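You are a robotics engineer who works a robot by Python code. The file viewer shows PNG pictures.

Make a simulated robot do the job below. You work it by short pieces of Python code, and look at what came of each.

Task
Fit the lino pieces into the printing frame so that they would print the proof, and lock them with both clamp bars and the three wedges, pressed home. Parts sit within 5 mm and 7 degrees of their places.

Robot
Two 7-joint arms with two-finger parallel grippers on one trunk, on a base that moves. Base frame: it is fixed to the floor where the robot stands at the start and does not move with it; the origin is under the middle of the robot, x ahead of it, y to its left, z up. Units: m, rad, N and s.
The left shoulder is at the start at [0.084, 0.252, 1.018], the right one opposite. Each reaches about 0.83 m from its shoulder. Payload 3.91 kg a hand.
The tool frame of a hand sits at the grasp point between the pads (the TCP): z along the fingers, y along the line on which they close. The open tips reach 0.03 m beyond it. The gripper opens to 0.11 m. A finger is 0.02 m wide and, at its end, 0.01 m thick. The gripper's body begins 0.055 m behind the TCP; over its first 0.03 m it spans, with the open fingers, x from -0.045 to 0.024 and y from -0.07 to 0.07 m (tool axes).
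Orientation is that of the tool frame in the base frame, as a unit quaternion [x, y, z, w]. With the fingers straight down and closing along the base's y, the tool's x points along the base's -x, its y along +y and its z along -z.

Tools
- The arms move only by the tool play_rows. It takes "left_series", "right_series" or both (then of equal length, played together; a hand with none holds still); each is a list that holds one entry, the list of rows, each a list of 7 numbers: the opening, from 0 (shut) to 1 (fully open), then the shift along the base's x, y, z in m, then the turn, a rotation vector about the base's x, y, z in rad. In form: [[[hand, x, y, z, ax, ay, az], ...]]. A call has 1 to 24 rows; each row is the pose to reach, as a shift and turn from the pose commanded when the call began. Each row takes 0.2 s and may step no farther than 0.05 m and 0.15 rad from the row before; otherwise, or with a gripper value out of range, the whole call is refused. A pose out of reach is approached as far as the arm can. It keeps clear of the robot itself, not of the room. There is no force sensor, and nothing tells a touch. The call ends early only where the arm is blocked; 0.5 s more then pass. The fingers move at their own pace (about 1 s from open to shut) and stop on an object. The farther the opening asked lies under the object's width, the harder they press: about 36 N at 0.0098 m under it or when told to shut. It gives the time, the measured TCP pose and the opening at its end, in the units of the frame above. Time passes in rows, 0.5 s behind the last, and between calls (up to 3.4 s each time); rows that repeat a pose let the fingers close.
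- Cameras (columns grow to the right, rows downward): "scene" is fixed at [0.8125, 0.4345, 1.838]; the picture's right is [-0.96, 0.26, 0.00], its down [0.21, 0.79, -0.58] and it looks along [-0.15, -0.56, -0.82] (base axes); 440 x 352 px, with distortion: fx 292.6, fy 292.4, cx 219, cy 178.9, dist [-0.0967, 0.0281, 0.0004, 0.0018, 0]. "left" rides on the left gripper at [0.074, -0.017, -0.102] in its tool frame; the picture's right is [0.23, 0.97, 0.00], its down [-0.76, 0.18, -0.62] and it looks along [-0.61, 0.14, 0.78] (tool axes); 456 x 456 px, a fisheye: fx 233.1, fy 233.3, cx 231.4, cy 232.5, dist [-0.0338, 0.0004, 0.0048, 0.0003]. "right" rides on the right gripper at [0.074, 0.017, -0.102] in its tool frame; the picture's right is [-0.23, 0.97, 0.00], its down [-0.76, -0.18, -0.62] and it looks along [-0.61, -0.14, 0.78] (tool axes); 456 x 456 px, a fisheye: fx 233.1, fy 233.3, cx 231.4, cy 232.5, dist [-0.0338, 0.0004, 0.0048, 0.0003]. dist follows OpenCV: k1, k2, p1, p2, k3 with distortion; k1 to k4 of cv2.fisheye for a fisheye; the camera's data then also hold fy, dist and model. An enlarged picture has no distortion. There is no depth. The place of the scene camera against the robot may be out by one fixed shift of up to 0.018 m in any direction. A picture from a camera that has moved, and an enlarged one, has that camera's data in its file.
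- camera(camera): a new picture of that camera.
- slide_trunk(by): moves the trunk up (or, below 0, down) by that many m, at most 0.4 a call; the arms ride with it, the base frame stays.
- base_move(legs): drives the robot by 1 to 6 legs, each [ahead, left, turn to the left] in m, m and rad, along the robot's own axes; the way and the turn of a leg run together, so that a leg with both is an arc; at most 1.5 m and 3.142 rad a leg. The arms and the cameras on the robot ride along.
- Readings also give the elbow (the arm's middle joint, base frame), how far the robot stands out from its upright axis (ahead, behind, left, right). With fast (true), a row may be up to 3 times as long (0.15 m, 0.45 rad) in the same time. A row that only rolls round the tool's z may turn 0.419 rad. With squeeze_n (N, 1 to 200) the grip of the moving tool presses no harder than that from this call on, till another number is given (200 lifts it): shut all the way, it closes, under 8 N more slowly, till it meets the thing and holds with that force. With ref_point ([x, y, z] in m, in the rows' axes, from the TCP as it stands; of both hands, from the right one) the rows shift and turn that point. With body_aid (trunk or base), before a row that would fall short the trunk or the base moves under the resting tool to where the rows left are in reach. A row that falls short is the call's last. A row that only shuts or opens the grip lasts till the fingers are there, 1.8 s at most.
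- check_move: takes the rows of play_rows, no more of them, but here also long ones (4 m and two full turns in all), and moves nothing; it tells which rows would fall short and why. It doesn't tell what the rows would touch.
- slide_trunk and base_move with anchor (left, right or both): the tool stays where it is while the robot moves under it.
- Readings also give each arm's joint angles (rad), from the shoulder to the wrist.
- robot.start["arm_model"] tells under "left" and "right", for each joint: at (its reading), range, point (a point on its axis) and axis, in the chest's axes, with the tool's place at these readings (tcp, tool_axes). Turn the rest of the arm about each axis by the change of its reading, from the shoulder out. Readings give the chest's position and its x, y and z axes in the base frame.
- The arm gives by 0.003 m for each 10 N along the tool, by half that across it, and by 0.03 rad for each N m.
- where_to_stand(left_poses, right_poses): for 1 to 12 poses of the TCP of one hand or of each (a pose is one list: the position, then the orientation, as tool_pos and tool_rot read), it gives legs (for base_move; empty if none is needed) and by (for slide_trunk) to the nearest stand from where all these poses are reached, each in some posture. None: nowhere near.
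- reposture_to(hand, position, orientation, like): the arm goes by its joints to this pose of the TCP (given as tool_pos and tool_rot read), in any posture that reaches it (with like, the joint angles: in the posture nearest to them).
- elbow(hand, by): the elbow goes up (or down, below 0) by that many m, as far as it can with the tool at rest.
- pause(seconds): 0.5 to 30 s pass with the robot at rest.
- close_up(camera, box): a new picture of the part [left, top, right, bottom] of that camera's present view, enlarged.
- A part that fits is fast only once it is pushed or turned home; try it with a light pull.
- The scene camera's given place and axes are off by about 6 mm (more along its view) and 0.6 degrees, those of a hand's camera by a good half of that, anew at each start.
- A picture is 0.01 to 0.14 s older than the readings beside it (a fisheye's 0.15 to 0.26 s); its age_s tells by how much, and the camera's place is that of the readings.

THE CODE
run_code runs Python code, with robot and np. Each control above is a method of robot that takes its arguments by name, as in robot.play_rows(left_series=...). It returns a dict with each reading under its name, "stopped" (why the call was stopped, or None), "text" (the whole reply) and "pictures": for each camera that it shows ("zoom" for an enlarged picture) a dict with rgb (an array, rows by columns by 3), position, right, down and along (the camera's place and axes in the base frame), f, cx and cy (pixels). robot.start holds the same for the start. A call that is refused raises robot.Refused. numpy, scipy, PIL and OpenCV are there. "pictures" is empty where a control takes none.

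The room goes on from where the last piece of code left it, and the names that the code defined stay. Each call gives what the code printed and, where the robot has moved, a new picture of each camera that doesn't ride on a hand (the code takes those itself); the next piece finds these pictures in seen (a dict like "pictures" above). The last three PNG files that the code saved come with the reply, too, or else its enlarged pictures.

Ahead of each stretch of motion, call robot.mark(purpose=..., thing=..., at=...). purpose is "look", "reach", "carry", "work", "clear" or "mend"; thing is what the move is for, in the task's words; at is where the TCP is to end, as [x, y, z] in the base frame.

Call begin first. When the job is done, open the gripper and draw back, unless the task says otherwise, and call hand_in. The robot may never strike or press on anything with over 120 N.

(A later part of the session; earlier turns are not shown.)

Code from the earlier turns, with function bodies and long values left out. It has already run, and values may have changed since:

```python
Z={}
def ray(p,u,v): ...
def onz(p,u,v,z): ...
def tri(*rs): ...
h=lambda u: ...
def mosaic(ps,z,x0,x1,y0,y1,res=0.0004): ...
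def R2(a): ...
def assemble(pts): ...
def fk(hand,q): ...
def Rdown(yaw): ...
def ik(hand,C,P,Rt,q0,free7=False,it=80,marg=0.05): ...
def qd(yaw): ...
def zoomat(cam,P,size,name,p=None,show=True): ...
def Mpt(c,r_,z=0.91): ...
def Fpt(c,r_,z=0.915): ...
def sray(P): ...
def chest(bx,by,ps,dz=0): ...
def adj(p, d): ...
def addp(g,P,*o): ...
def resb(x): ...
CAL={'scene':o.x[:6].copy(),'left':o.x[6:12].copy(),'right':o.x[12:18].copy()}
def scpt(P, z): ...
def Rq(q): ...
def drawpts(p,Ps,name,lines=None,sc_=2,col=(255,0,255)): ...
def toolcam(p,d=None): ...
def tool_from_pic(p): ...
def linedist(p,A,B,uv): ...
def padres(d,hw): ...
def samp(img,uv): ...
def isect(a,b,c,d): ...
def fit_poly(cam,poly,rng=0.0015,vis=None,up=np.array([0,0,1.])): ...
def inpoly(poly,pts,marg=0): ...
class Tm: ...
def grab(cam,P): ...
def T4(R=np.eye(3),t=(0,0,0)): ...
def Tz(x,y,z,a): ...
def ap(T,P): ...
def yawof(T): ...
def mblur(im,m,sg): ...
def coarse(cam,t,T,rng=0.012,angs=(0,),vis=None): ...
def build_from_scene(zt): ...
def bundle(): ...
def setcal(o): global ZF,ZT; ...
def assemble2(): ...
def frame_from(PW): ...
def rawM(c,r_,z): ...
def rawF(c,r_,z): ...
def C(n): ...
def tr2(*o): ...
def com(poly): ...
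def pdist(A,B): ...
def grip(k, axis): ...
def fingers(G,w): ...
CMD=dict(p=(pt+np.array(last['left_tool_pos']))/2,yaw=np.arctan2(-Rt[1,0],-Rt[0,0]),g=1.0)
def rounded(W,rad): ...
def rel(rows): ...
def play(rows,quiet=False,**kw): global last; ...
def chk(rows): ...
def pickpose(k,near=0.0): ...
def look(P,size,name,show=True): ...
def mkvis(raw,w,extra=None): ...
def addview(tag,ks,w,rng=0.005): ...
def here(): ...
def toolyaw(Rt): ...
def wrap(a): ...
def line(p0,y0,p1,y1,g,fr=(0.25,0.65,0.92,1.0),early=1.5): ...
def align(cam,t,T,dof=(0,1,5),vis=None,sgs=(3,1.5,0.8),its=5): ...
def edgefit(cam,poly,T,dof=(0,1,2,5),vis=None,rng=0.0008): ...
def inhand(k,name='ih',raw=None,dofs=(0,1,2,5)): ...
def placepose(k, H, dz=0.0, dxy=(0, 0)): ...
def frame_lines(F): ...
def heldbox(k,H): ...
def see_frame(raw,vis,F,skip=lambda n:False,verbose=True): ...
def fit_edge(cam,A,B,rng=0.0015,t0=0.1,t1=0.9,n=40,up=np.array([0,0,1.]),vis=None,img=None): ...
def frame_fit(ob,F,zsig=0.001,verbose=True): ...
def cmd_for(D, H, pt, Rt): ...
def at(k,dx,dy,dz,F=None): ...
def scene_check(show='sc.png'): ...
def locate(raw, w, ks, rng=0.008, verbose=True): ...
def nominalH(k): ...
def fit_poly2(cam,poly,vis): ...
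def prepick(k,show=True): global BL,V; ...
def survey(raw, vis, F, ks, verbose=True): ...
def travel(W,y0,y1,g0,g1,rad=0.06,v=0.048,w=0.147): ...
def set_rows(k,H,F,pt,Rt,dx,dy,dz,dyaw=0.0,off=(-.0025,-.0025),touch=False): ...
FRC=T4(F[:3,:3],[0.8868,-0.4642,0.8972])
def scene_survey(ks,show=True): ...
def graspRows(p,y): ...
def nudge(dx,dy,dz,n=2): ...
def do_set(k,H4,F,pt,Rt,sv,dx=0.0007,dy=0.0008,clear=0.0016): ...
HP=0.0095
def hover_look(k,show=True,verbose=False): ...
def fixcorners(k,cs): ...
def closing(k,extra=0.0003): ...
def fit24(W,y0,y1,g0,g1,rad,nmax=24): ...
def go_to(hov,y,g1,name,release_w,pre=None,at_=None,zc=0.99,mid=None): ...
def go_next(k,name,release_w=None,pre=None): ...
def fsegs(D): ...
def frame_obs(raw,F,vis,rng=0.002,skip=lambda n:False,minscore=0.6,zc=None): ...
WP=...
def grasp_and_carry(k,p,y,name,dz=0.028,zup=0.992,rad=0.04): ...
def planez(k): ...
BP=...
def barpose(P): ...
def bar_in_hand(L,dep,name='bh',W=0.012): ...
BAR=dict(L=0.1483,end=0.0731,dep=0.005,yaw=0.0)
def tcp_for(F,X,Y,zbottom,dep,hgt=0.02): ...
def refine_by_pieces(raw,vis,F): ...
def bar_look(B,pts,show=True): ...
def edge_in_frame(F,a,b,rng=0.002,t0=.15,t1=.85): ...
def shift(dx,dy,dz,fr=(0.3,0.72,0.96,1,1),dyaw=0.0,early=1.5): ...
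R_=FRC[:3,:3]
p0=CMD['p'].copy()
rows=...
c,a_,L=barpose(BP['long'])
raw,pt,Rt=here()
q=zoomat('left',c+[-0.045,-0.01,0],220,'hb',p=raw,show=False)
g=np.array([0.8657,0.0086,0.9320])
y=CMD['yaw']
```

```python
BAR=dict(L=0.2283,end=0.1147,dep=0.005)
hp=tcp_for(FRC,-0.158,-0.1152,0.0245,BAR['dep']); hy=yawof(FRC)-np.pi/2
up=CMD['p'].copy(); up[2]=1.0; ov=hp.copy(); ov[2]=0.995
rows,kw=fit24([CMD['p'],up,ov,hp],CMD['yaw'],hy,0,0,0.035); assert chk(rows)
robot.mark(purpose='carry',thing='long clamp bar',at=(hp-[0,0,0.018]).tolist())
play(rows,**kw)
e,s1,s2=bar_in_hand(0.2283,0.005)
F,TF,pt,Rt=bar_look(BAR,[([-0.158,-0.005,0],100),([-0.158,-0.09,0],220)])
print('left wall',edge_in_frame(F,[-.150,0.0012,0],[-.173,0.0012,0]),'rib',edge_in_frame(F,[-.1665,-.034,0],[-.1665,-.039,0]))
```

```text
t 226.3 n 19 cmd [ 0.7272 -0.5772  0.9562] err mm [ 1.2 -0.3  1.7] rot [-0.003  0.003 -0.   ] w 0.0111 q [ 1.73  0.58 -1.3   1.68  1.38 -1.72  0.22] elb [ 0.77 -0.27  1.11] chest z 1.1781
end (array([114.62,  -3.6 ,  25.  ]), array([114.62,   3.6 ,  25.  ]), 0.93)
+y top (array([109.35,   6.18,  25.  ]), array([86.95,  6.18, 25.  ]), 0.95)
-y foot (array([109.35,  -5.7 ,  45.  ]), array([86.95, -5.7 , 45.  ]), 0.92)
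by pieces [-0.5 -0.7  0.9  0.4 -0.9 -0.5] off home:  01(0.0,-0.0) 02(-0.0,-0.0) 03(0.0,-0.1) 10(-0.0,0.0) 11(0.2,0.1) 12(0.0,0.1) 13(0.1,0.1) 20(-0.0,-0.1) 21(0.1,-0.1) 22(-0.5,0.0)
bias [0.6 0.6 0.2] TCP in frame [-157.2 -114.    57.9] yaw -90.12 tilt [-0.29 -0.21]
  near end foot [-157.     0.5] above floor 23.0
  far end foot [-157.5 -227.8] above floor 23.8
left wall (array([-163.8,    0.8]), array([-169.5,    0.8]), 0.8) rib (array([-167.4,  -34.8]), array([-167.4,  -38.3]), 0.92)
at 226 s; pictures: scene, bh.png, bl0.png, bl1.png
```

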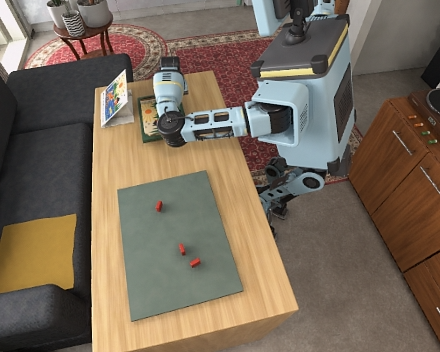

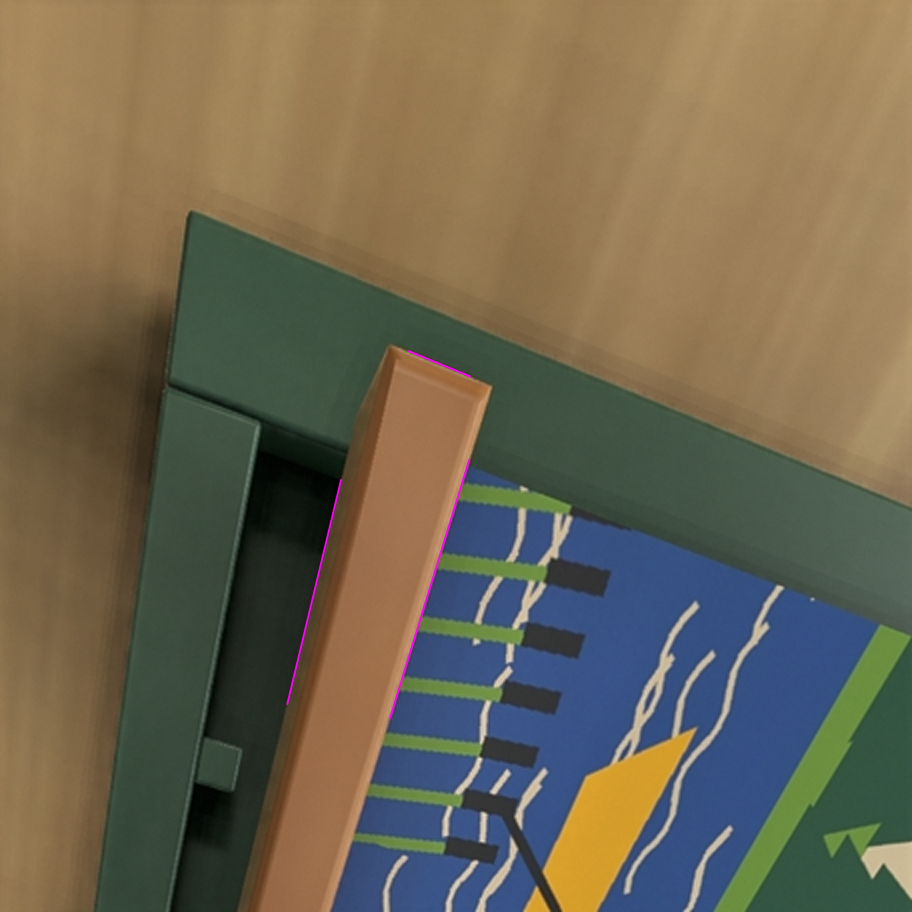

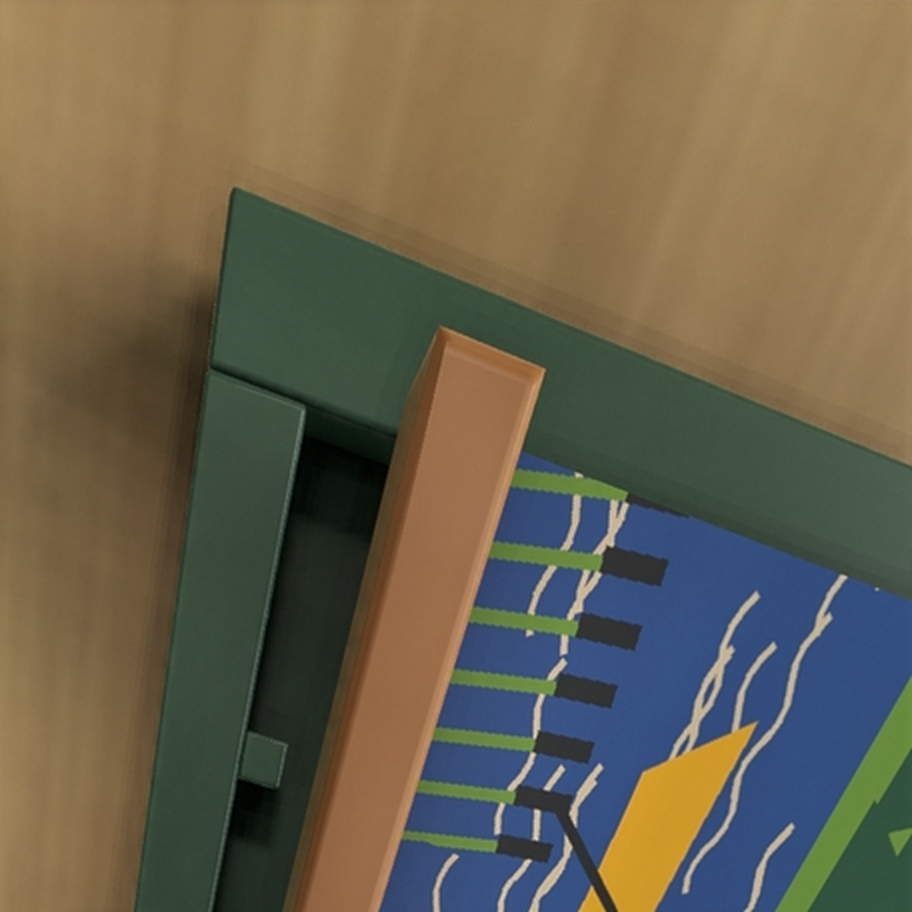

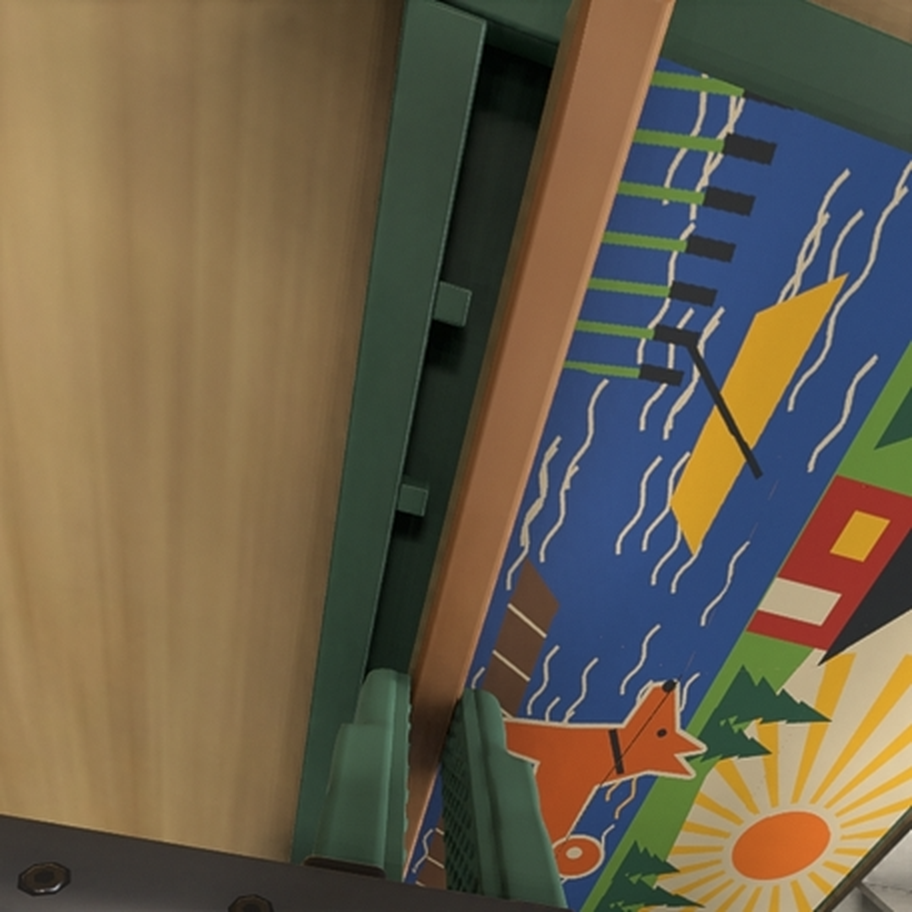

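```python
play(shift(-0.0006,-0.0006,-0.0108))
F,TF,pt,Rt=bar_look(BAR,[([-0.158,-0.005,0],100)])
print('left wall',edge_in_frame(F,[-.150,0.0012,0],[-.173,0.0012,0]))
```

```text
t 227.4 n 5 cmd [ 0.7266 -0.5778  0.9454] err mm [-1.3 -0.6  1. ] rot [-0.003  0.003 -0.   ] w 0.0111 q [ 1.72  0.58 -1.31  1.68  1.37 -1.7   0.22] elb [ 0.77 -0.27  1.1 ] chest z 1.1781
by pieces [-0.6 -1.   0.8  0.3 -1.7 -1.6] off home:  01(0.1,-0.1) 02(-0.0,-0.0) 03(0.0,-0.1) 10(-0.0,0.0) 11(0.2,0.1) 12(0.0,0.1) 13(0.1,0.1) 20(-0.0,-0.1) 21(0.0,-0.1) 22(-0.5,0.1)
bias [-0.3  0.5  0.2] TCP in frame [-158.4 -114.6   47.2] yaw -90.04 tilt [-0.3 -0.2]
  near end foot [-158.3   -0.1] above floor 12.3
  far end foot [-158.5 -228.4] above floor 13.1
left wall None
at 227 s; pictures: scene, bl0.png
```

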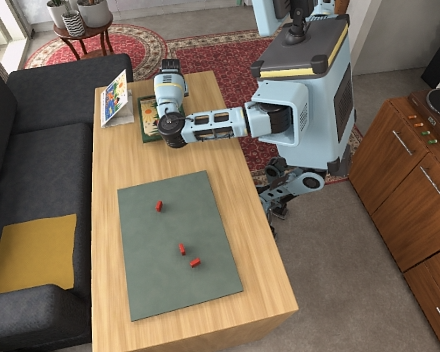

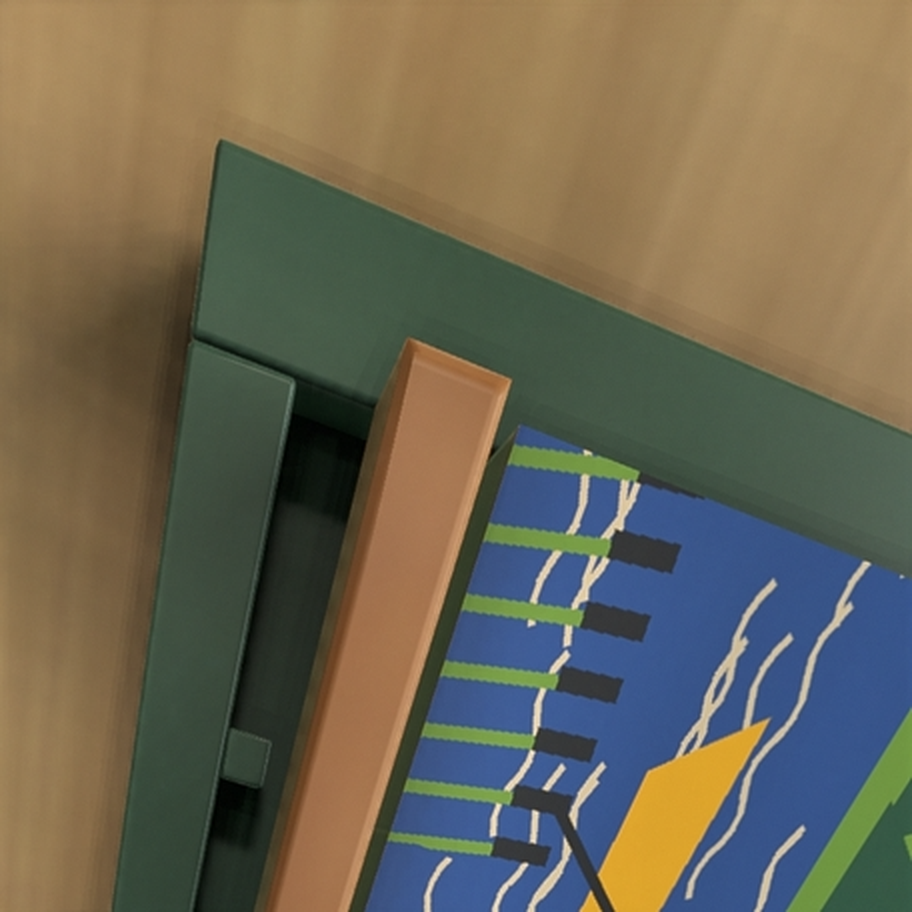

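```python
R_=FRC[:3,:3]; p0=CMD['p'].copy(); y=CMD['yaw']
rows=[[0,*(p0+R_@np.array(d)),y] for d in [(0.0003,0,-.002),(0.001,0,-.0042),(0.003,0,-.0049),(0.005,0,-.005),(0.0062,0,-.005),(0.0062,0,-.005)]]
play(rows)
e,s1,s2=bar_in_hand(0.2283,0.005)
F,TF,pt,Rt=bar_look(BAR,[([-0.158,-0.005,0],100),([-0.158,-0.09,0],220)])
```

```text
t 228.7 n 6 cmd [ 0.7328 -0.5778  0.9404] err mm [-1.7  0.3  1.7] rot [-0.001  0.007 -0.003] w 0.0111 q [ 1.72  0.58 -1.33  1.66  1.37 -1.68  0.2 ] elb [ 0.77 -0.27  1.1 ] chest z 1.1796
end (array([114.62,  -3.6 ,  25.  ]), array([114.62,   3.6 ,  25.  ]), 0.93)
+y top (array([109.35,   6.18,  25.  ]), array([86.95,  6.12, 25.  ]), 0.94)
-y foot (array([109.35,  -5.7 ,  45.  ]), array([86.95, -5.7 , 45.  ]), 0.75)
by pieces [ 0.2 -0.9  1.5  0.6  0.4 -1.7] off home:  01(0.0,-0.0) 02(-0.1,-0.1) 03(-0.0,-0.0) 10(0.0,0.1) 11(0.0,0.1) 12(0.1,0.0) 13(0.1,0.1) 20(-0.1,-0.0) 21(0.0,-0.1) 22(-0.0,-0.1)
bias [-1.4  1.2  1.2] TCP in frame [-154.2 -114.    42.3] yaw -90.14 tilt [-0.47 -0.17]
  near end foot [-154.     0.6] above floor 7.5
  far end foot [-154.6 -227.7] above floor 8.2
at 229 s; pictures: scene, bh.png, bl0.png, bl1.png
```

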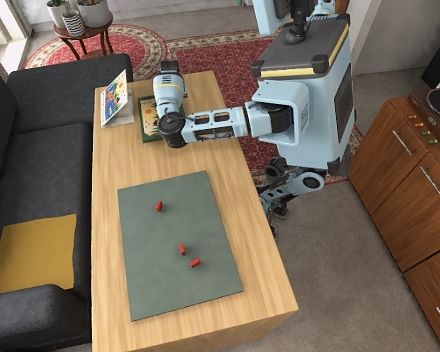

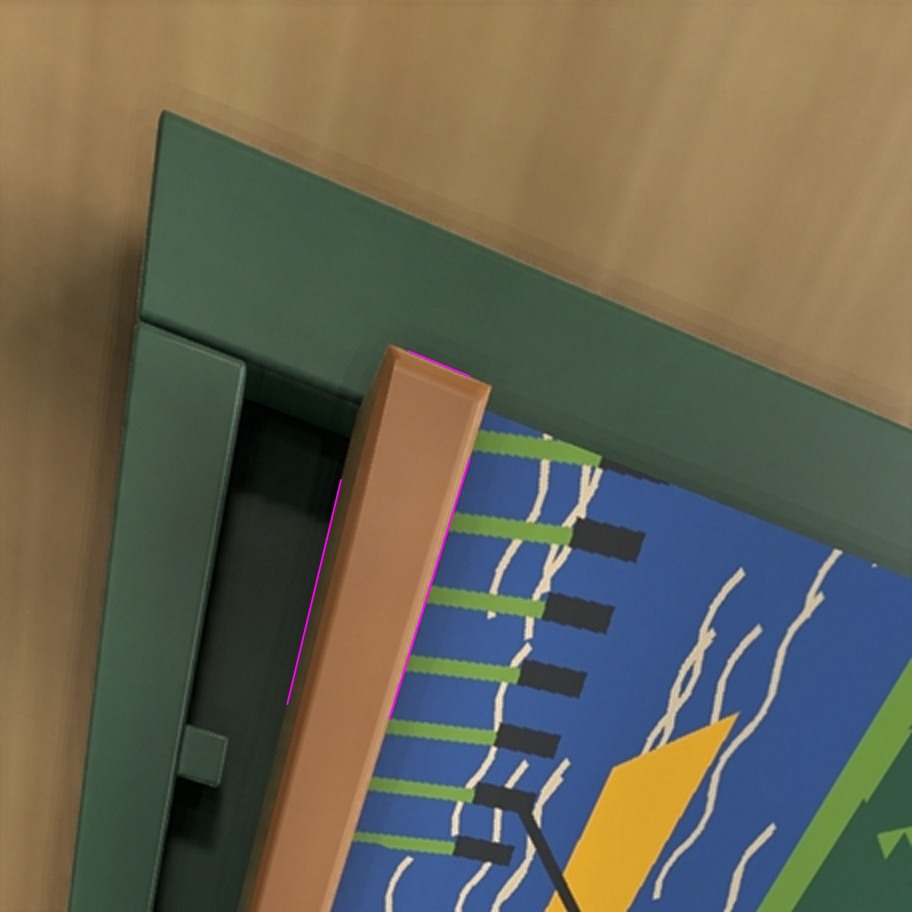

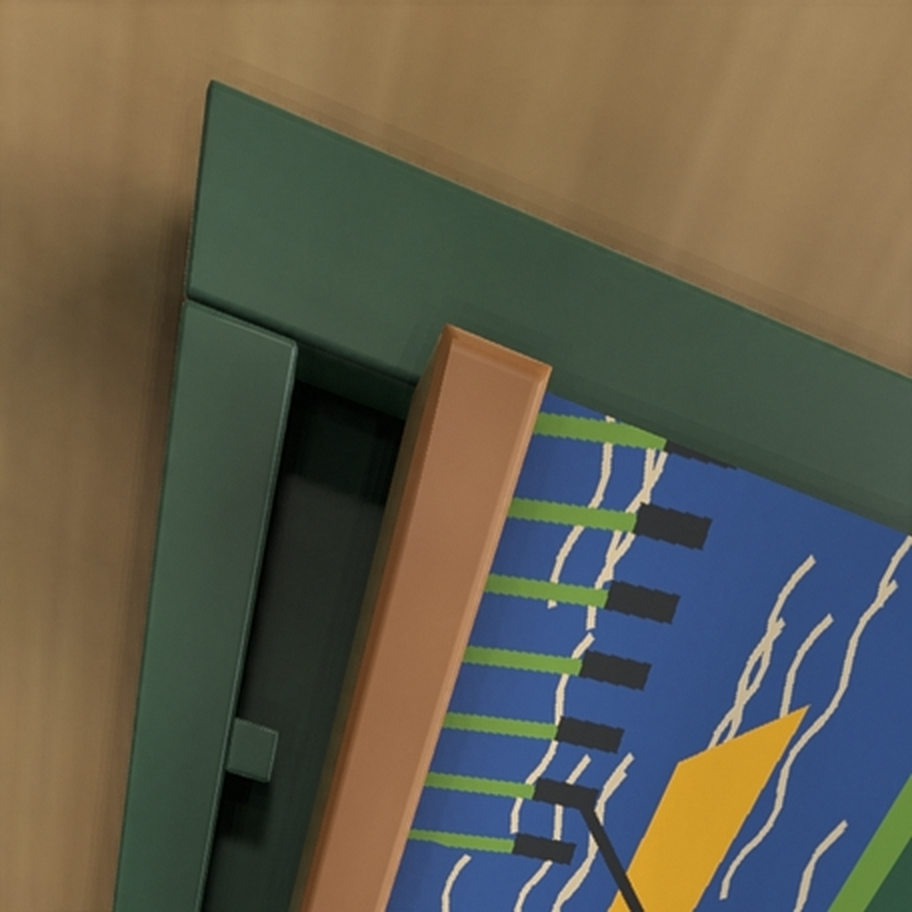

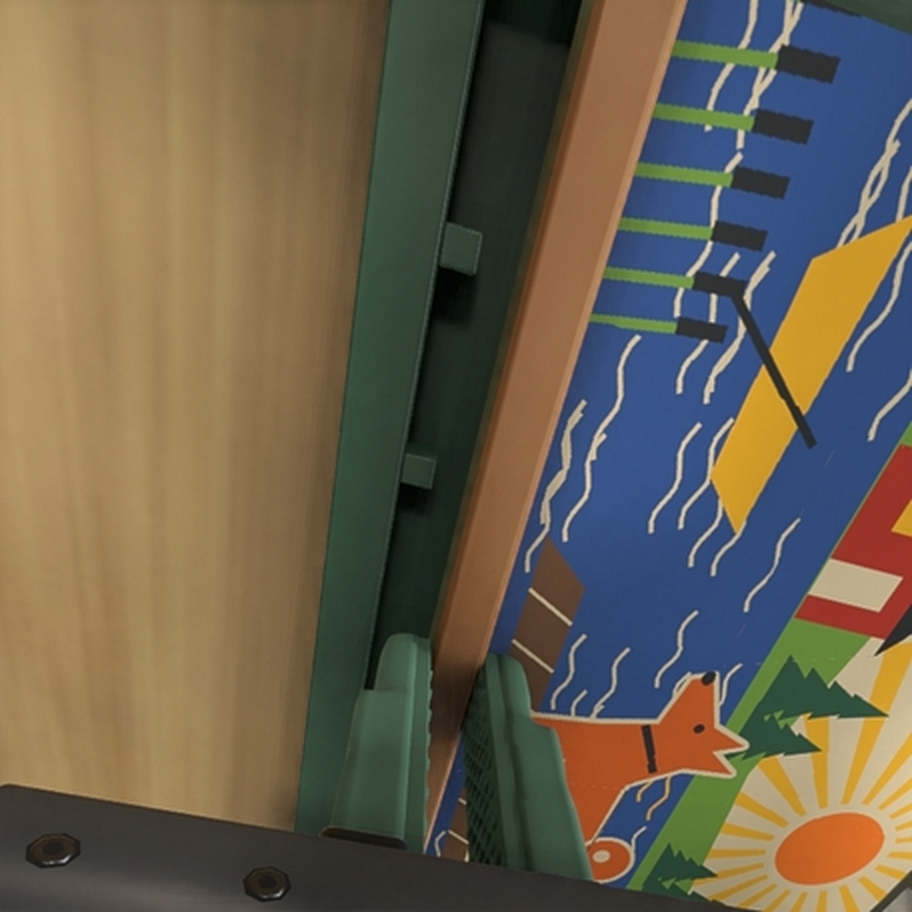

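```python
WG=[barpose(w_) for w_ in WP]; print(WG)
c,a_,L=WG[0]; g=np.array([c[0]-0.0015,c[1]-0.001,0.9416])
go_to(g+[0,0,0.030],a_-np.pi,0.030/0.11,'first wedge',0.008,at_=g,zc=0.995)
scene_survey([(2,0),(2,1),(2,2),(2,3),(2,4)])
raw,pt,Rt=here(); print(pt-CMD['p'])
q=zoomat('left',c,100,'hw',p=raw,show=False); drawpts(adj(q,CAL['left']),[],'hw.png',lines=[WP[0]]);
```

```text
[(array([ 0.87894306, -0.11119392,  0.9198    ]), np.float64(1.080823030878257), np.float64(0.029410354157772614)), (array([0.83095435, 0.06835314, 0.9198    ]), np.float64(1.6679719954934984), np.float64(0.028860026590233845)), (array([0.79952802, 0.12318312, 0.9198    ]), np.float64(0.2569409046991935), np.float64(0.030179980088124357))]
t 232.6 n 17 cmd [ 0.8774 -0.1122  0.9716] err mm [0.2 0.4 0. ] rot [-0.003  0.005  0.003] w 0.0292 q [ 1.6   1.83 -1.3   1.85  1.64 -1.45 -1.28] elb [0.64 0.08 1.2 ] chest z 1.1769
 scene (2, 0) q 0.98 d [ 0.5 -0.7] yaw -0.0
 scene (2, 1) q 0.98 d [ 0.5 -0.7] yaw 0.2
 scene (2, 2) q 0.99 d [ 0.5 -0.7] yaw 0.0
 scene (2, 3) q 0.99 d [ 0.3 -0.8] yaw 0.1
 scene (2, 4) q 0.99 d [ 0.  -0.9] yaw -0.2
[-0.00085871  0.00267284 -0.00061169]
at 233 s; pictures: scene, sc.png, hw.png
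```

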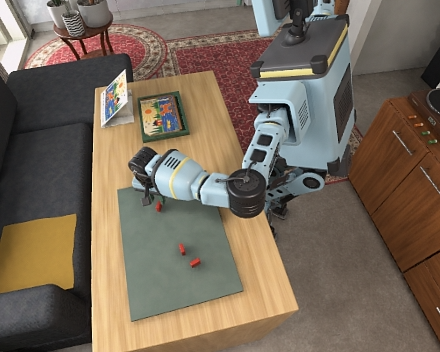

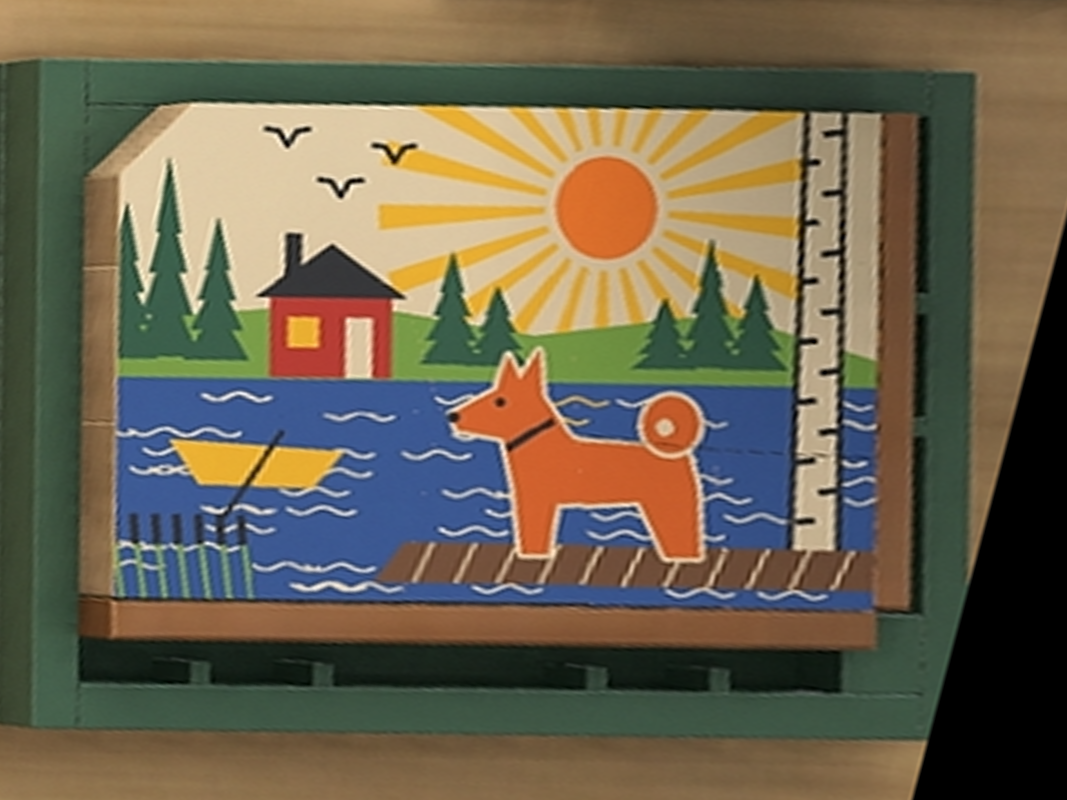

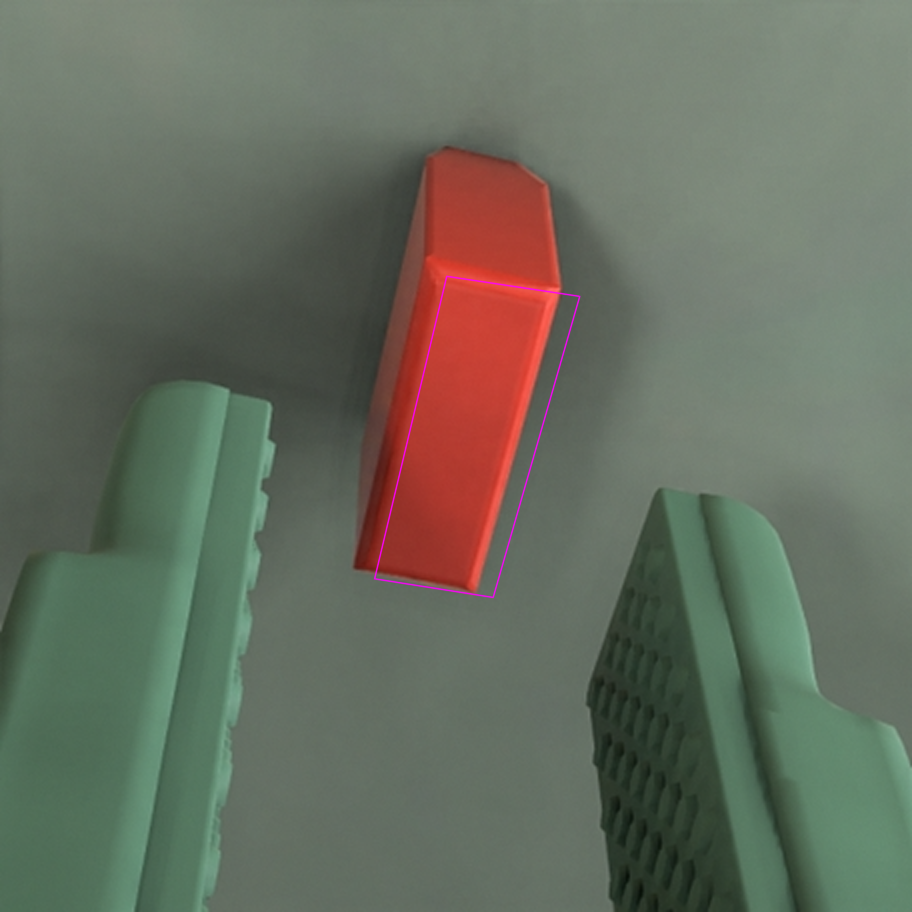

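```python
cam=toolcam(Z['hw'])
zt=0.03+(0.9716-0.9496)   # the wedge's top in the tool, from the grips so far
for z in (zt-0.001,zt,zt+0.001):
    Q=np.array([onz(cam,h(u),h(v),z) for u,v in [(428,260),(561,289),(478,593),(354,569)]]); print(round(z,4),(Q[:,:2]*1000).round(1).tolist())
    for nm,uv in (('foot',[(446,147),(516,161)]),('kink',[(427,157),(549,184)])):
        out=[]
        for u,v in uv:
            o_,d_=ray(cam,h(u),h(v)); out.append(((o_+d_*((Q[0,0]+Q[1,0])/2-o_[0])/d_[0]-[0,0,z])*1000).round(1).tolist())
        print('  ',nm,out)
```

```text
0.051 [[15.1, -4.5], [15.2, 6.9], [-14.4, 7.3], [-14.6, -4.4]]
   foot [[15.1, -2.7, 29.4], [15.1, 4.2, 30.3]]
   kink [[15.1, -4.5, 25.2], [15.1, 7.2, 25.9]]
0.052 [[14.7, -4.4], [14.9, 7.0], [-14.9, 7.5], [-15.1, -4.3]]
   foot [[14.8, -2.6, 29.6], [14.8, 4.3, 30.4]]
   kink [[14.8, -4.4, 25.4], [14.8, 7.4, 26.1]]
0.053 [[14.3, -4.3], [14.5, 7.2], [-15.5, 7.7], [-15.7, -4.2]]
   foot [[14.4, -2.5, 29.8], [14.4, 4.5, 30.6]]
   kink [[14.4, -4.4, 25.6], [14.4, 7.5, 26.3]]
at 233 s; pictures: none, as the robot has not moved
```

```python
def grip_wedge(tx,ty,dyaw,name):
    d=Rdown(CMD['yaw'])@np.array([tx,ty,0]); g=CMD['p']+d; g[2]=0.9408
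    robot.mark(purpose='reach',thing=name,at=g.tolist())
    r=play(graspRows(g,CMD['yaw']+dyaw),squeeze_n=30); assert 0.008<r['left_grip_width']<0.013
def wedge_in_hand(name='wh'):
    raw,pt,Rt=here(); q=zoomat('left',ap(T4(Rt,pt),[0.008,0,0.033]),90,name,p=raw,show=True); return toolcam(q)
grip_wedge(-0.0006,0.0014,0.0,'first wedge')
cam=wedge_in_hand()
```

```text
t 234.9 n 5 cmd [ 0.8784 -0.1134  0.9408] err mm [-0.2  1.1  1. ] rot [-0.003  0.005  0.003] w 0.0108 q [ 1.56  1.82 -1.36  1.84  1.62 -1.36 -1.28] elb [0.65 0.08 1.19] chest z 1.1769
at 235 s; pictures: scene, wh.png
```

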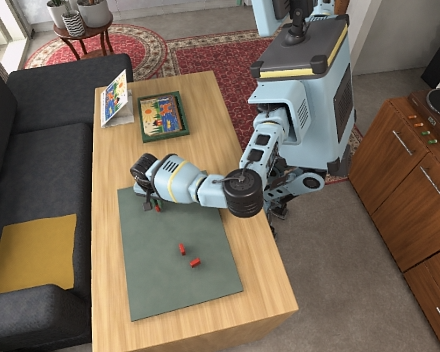

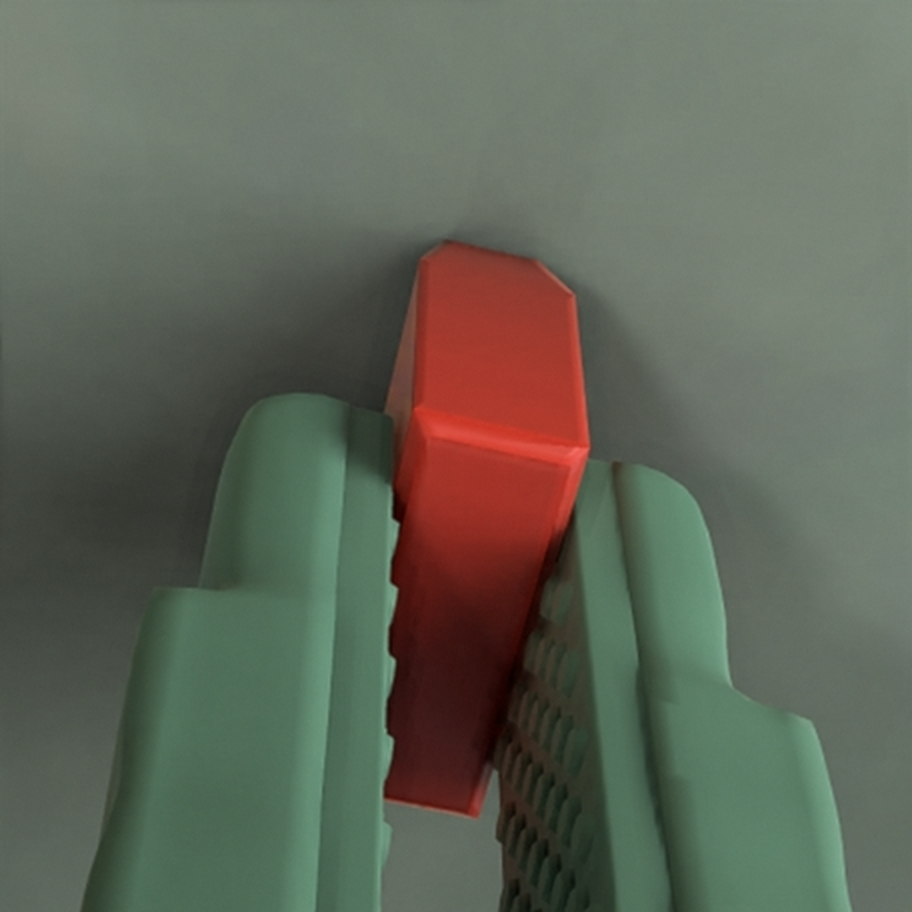

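```python
cam=wedge_in_hand()
h=lambda u:(u-0.5)/2
for (u,v) in [(416,407),(589,448),(479,818),(385,798)]:
    print([ (z,(onz(cam,h(u),h(v),z)[:2]*1000).round(2)) for z in (0.022,0.023,0.024)])
for (u,v) in [(446,240),(537,259)]:
    print([ (z,(onz(cam,h(u),h(v),z)[:2]*1000).round(2)) for z in (0.053,0.054,0.055)])
for (u,v) in [(419,262),(576,294)]:
    print([ (z,(onz(cam,h(u),h(v),z)[:2]*1000).round(2)) for z in (0.048,0.049,0.050,0.051)])
```

```text
[(0.022, array([14.25, -5.64])), (0.023, array([13.8 , -5.54])), (0.024, array([13.34, -5.44]))]
[(0.022, array([14.07,  5.82])), (0.023, array([13.61,  6.01])), (0.024, array([13.15,  6.2 ]))]
[(0.022, array([-15.91,   6.09])), (0.023, array([-16.61,   6.28])), (0.024, array([-17.3 ,   6.47]))]
[(0.022, array([-15.76,  -0.95])), (0.023, array([-16.45,  -0.81])), (0.024, array([-17.14,  -0.67]))]
[(0.053, array([13.63, -3.35])), (0.054, array([13.25, -3.26])), (0.055, array([12.88, -3.16]))]
[(0.053, array([13.79,  3.66])), (0.054, array([13.42,  3.8 ])), (0.055, array([13.04,  3.94]))]
[(0.048, array([13.45, -5.37])), (0.049, array([13.06, -5.28])), (0.05, array([12.67, -5.19])), (0.051, array([12.29, -5.11]))]
[(0.048, array([13.76,  6.44])), (0.049, array([13.37,  6.61])), (0.05, array([12.99,  6.77])), (0.051, array([12.6 ,  6.93]))]
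at 235 s; pictures: wh.png
```

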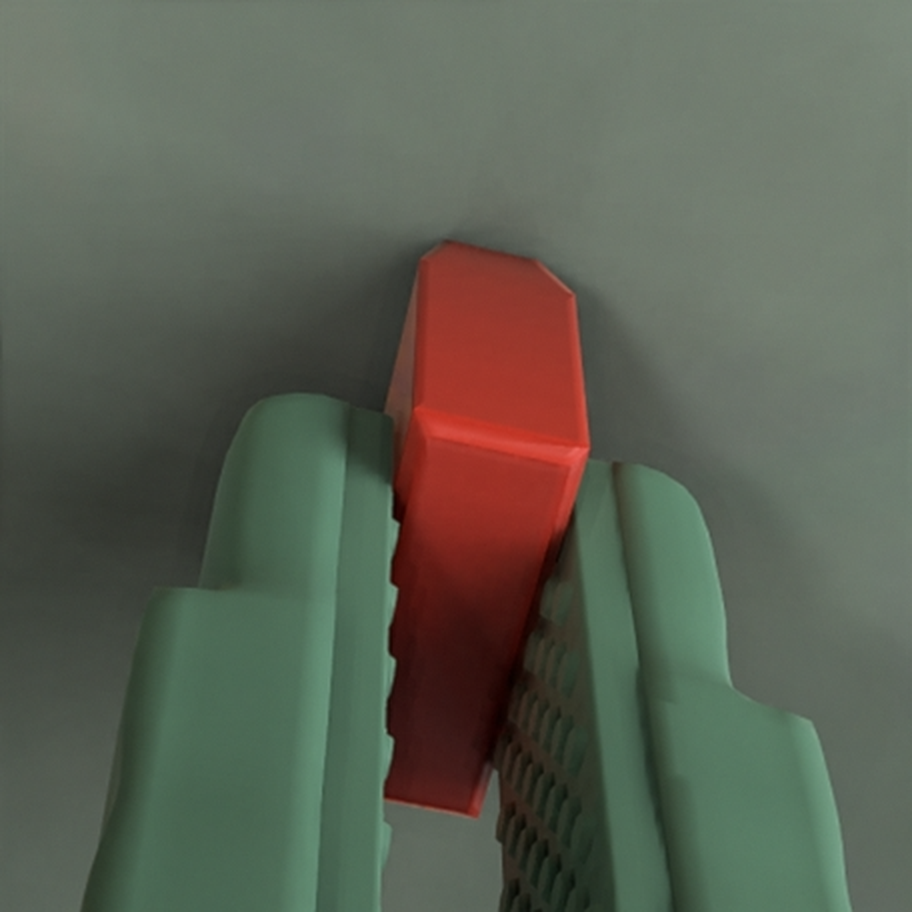

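```python
WB=dict(L=0.0302,end=0.0135,dep=0.007,h=0.031)
def carry_wedge(B,X,Y,yaw,name,zb=0.024,zc=0.995):
    c=ap(FRC,[X,Y,0]); xo=B['end']-B['L']/2
    p=tcp_for(FRC,X,Y,zb,B['dep'],0.031)-Rdown(yaw)@np.array([xo,0.0002,0])
    up=CMD['p'].copy(); up[2]=zc; ov=p.copy(); ov[2]=zc
    tr,kw=fit24([CMD['p'].copy(),up,ov,p],CMD['yaw'],yaw,0.0,0.0,0.045,nmax=23)
    tr=tr+[tr[-1]]
    print(len(tr),kw,p.round(4))
    assert chk(tr)
    robot.mark(purpose='carry',thing=name,at=(p-[0,0,zb]).tolist())
    return play(tr,**kw)
YS=yawof(FRC)-np.pi/2
r=carry_wedge(WB,-0.1672,-0.0550,YS,'wedge')
F,TF,pt,Rt=bar_look(WB,[([-0.167,-0.047,0.005],70),([-0.167,-0.055,0.01],150)])
```

```text
16 {} [ 0.7187 -0.5152  0.9647]
t 238.1 n 16 cmd [ 0.7187 -0.5152  0.9647] err mm [-0.6  0.2  0.7] rot [-0.006 -0.003 -0.002] w 0.0108 q [ 1.72  0.76 -1.29  1.92  1.42 -1.72  0.29] elb [ 0.78 -0.22  1.11] chest z 1.1781
by pieces [-1.1 -1.2  1.4  0.4 -0.2 -3.9] off home:  00(-0.0,-0.1) 01(0.1,-0.0) 02(-0.1,-0.1) 10(0.1,0.1) 11(0.0,0.1) 12(0.0,0.1) 20(-0.1,-0.1) 21(-0.0,-0.0)
bias [-0.2  0.6  0.5] TCP in frame [-166.6  -52.2   66. ] yaw -89.94 tilt [ 0.1  -0.19]
  near end foot [-166.3  -38.9] above floor 22.5
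  far end foot [-166.3  -69.1] above floor 22.6
at 238 s; pictures: scene, bl0.png, bl1.png
```

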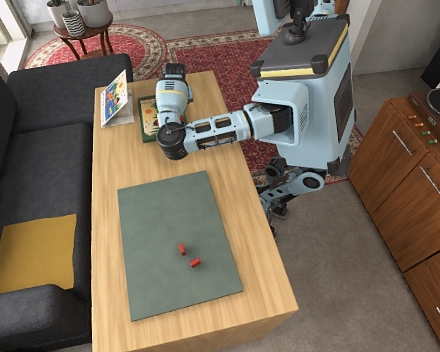

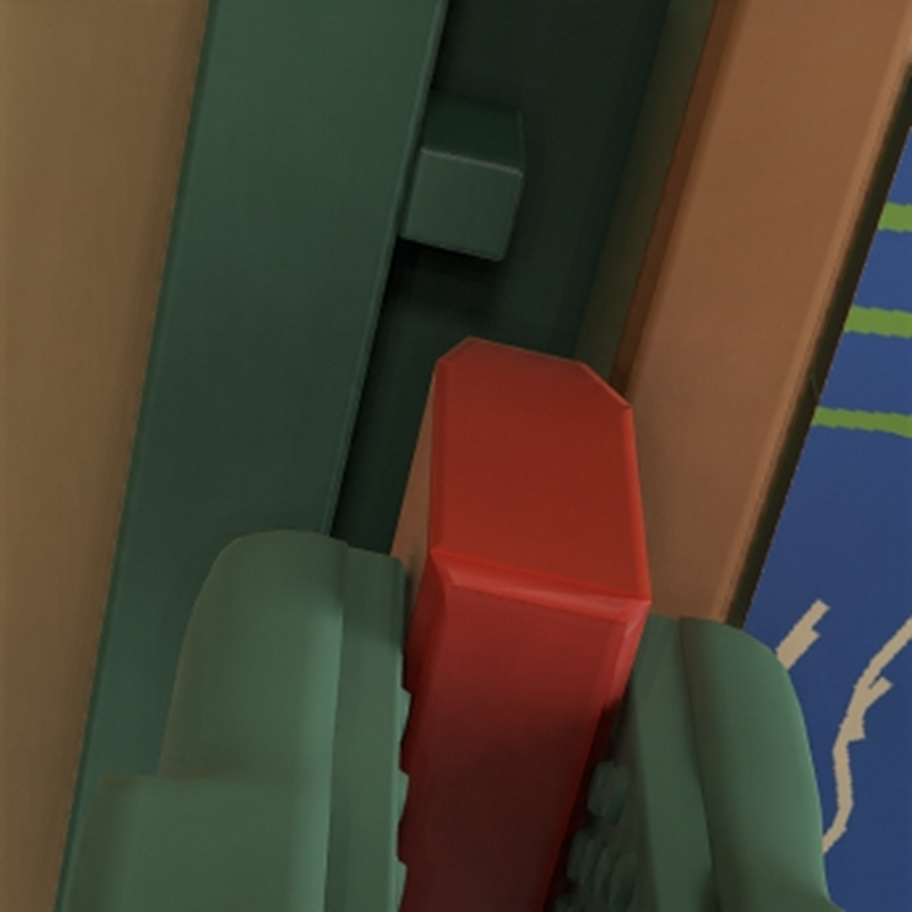

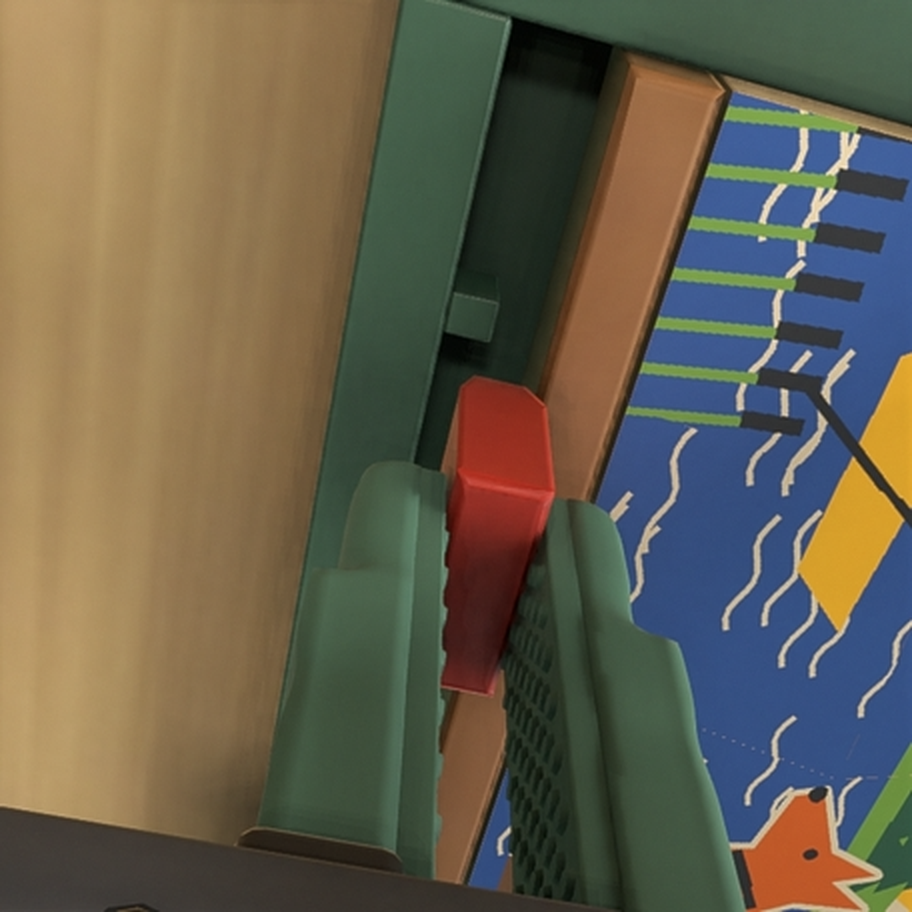

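```python
def pix_in_frame(name,F,pts,z=0.0):
    cam=adj(Z[name],CAL['left']); Fi=np.linalg.inv(F); out=[]
    for (u,v) in pts:
        o,d=ray(cam,h(u),h(v)); o=ap(Fi,o); d=Fi[:3,:3]@d; out.append(o+d*(z-o[2])/d[2])
    return (np.array(out)*1000).round(1)
for z in (0,-0.001): print(pix_in_frame('bl0',F,[(420,148),(523,173),(502,261),(400,236),(447,0),(333,530)],z))
print(pix_in_frame('bl0',F,[(433,90),(520,111)],-0.0105))
print('bar back', pix_in_frame('bl0',F,[(715,0),(632,370)],HP), pix_in_frame('bl0',F,[(668,0),(575,350)],-0.0105))
print('wedge foot', pix_in_frame('bl0',F,[(470,337),(582,362)],0.012))
ct=toolcam(Z['bl0'])
for (u,v),z in (((470,337),.054),((582,362),.054),((430,548),.023),((651,600),.023)): print((onz(ct,h(u),h(v),z)*1000).round(1))
print(edge_in_frame(F,[-0.1743,-0.005,0],[-0.1743,-0.030,0]), edge_in_frame(F,[-0.1743,-0.042,0],[-0.1743,-0.06,0]))
```

```text
[[-174.3  -32.8    0. ]
 [-167.8  -32.8    0. ]
 [-167.7  -38.4    0. ]
 [-174.3  -38.4    0. ]
 [-174.7  -24.1    0. ]
 [-174.4  -58.7    0. ]]
[[-174.3  -33.1   -1. ]
 [-167.7  -33.1   -1. ]
 [-167.6  -38.8   -1. ]
 [-174.3  -38.7   -1. ]
 [-174.7  -24.3   -1. ]
 [-174.3  -59.1   -1. ]]
[[-173.7  -32.4  -10.5]
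 [-167.9  -32.4  -10.5]]
bar back [[-160.7  -18.1    9.5]
 [-159.4  -39.8    9.5]] [[-160.5  -23.6  -10.5]
 [-160.3  -46.8  -10.5]]
wedge foot [[-169.7  -39.1   12. ]
 [-162.8  -39.1   12. ]]
[13.3 -3.2 54. ]
[13.4  3.7 54. ]
[13.8 -5.6 23. ]
[13.6  6.1 23. ]
(array([-174.7,   -8.8]), array([-174.7,  -26.2]), 0.92) (array([-174.6,  -44.7]), array([-174.6,  -56.3]), 0.91)
at 238 s; pictures: 1078_zoom.png, 1079_zoom.png
```

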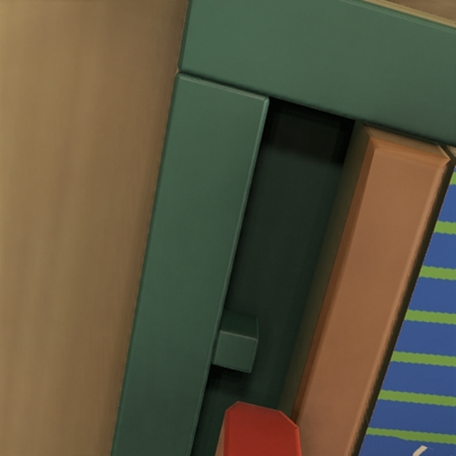

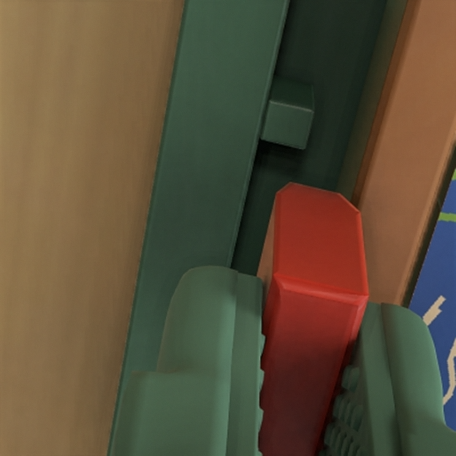

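```python
robot.mark(purpose='carry',thing='wedge',at=(CMD['p']-[0.001,0,0.023]).tolist())
r=play(shift(-0.0009,-0.0001,-0.010))
F,TF,pt,Rt=bar_look(WB,[([-0.167,-0.042,0.002],60)])
```

```text
t 239.2 n 5 cmd [ 0.7178 -0.5153  0.9547] err mm [-0.3 -0.4 -0.3] rot [-0.006 -0.003 -0.002] w 0.0107 q [ 1.7   0.76 -1.3   1.92  1.4  -1.71  0.28] elb [ 0.78 -0.21  1.11] chest z 1.1781
by pieces [-0.2 -1.8 -0.1  1.  -0.6 -3.9] off home:  00(0.0,-0.1) 01(0.1,-0.0) 02(-0.0,-0.1) 10(0.1,0.1) 11(0.0,0.2) 12(-0.0,0.2) 20(-0.1,-0.1) 21(-0.0,-0.1)
bias [ 0.7  0.9 -0.6] TCP in frame [-167.6  -51.4   56.6] yaw -89.97 tilt [ 0.02 -0.12]
  near end foot [-167.4  -38. ] above floor 13.1
  far end foot [-167.3  -68.2] above floor 13.1
at 239 s; pictures: scene, bl0.png
```

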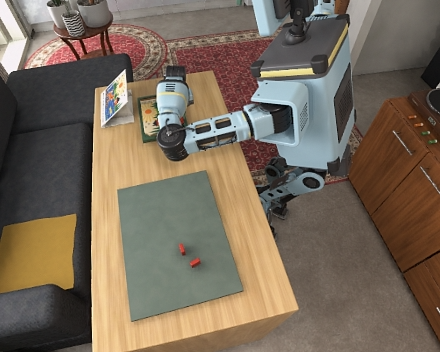

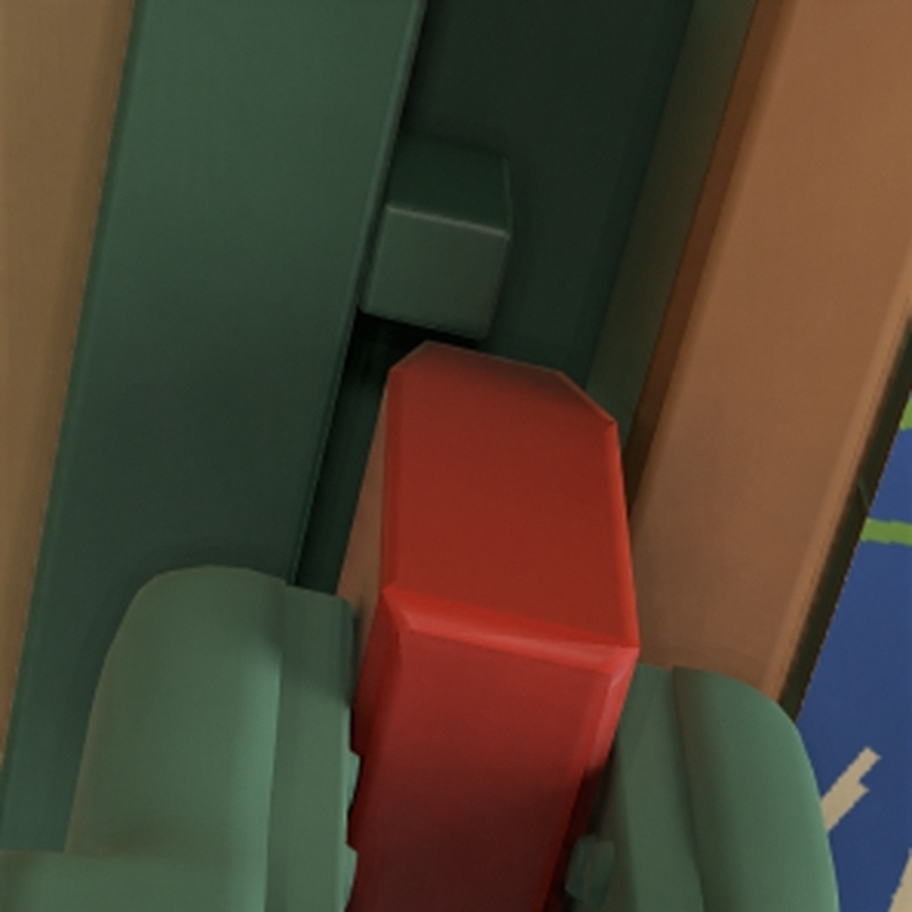

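```python
for z in (0,-0.001): print(pix_in_frame('bl0',F,[(386,206),(511,235),(485,340),(360,310)],z))
print(pix_in_frame('bl0',F,[(400,132),(507,156)],-0.0105))
print('wedge foot', pix_in_frame('bl0',F,[(428,341),(560,371)],0.0026))
print('bar back', pix_in_frame('bl0',F,[(690,0),(587,388)],-0.0105))
```

```text
[[-174.3  -32.9    0. ]
 [-167.7  -32.9    0. ]
 [-167.7  -38.5    0. ]
 [-174.4  -38.4    0. ]]
[[-174.2  -33.2   -1. ]
 [-167.6  -33.2   -1. ]
 [-167.5  -38.9   -1. ]
 [-174.3  -38.8   -1. ]]
[[-173.7  -32.5  -10.5]
 [-167.8  -32.4  -10.5]]
wedge foot [[-170.8  -38.2    2.6]
 [-163.8  -38.2    2.6]]
bar back [[-160.5  -22.4  -10.5]
 [-160.2  -43.7  -10.5]]
at 239 s; pictures: none, as the robot has not moved
```

```python
r=play(shift(0.0,-0.0011,-0.0015,fr=(0.7,1,1)))
F,TF,pt,Rt=bar_look(WB,[([-0.167,-0.042,0.002],60)])
```

```text
t 239.9 n 3 cmd [ 0.7177 -0.5164  0.9532] err mm [-0.3  0.   1. ] rot [-0.004 -0.001 -0.002] w 0.0107 q [ 1.7   0.76 -1.3   1.92  1.4  -1.71  0.28] elb [ 0.78 -0.22  1.11] chest z 1.1781
by pieces [-0.3 -0.9  0.4  0.3 -0.1  0.3] off home:  00(-0.0,-0.1) 01(0.1,-0.0) 02(-0.1,-0.1) 10(0.1,0.1) 11(0.0,0.1) 12(-0.0,0.1) 20(-0.0,-0.1) 21(-0.0,-0.0)
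bias [ 1.2  1.3 -0.5] TCP in frame [-167.2  -52.4   54.5] yaw -90.01 tilt [ 0.06 -0.2 ]
  near end foot [-166.9  -39.1] above floor 11.0
  far end foot [-166.9  -69.3] above floor 11.1
at 240 s; pictures: scene, bl0.png
```

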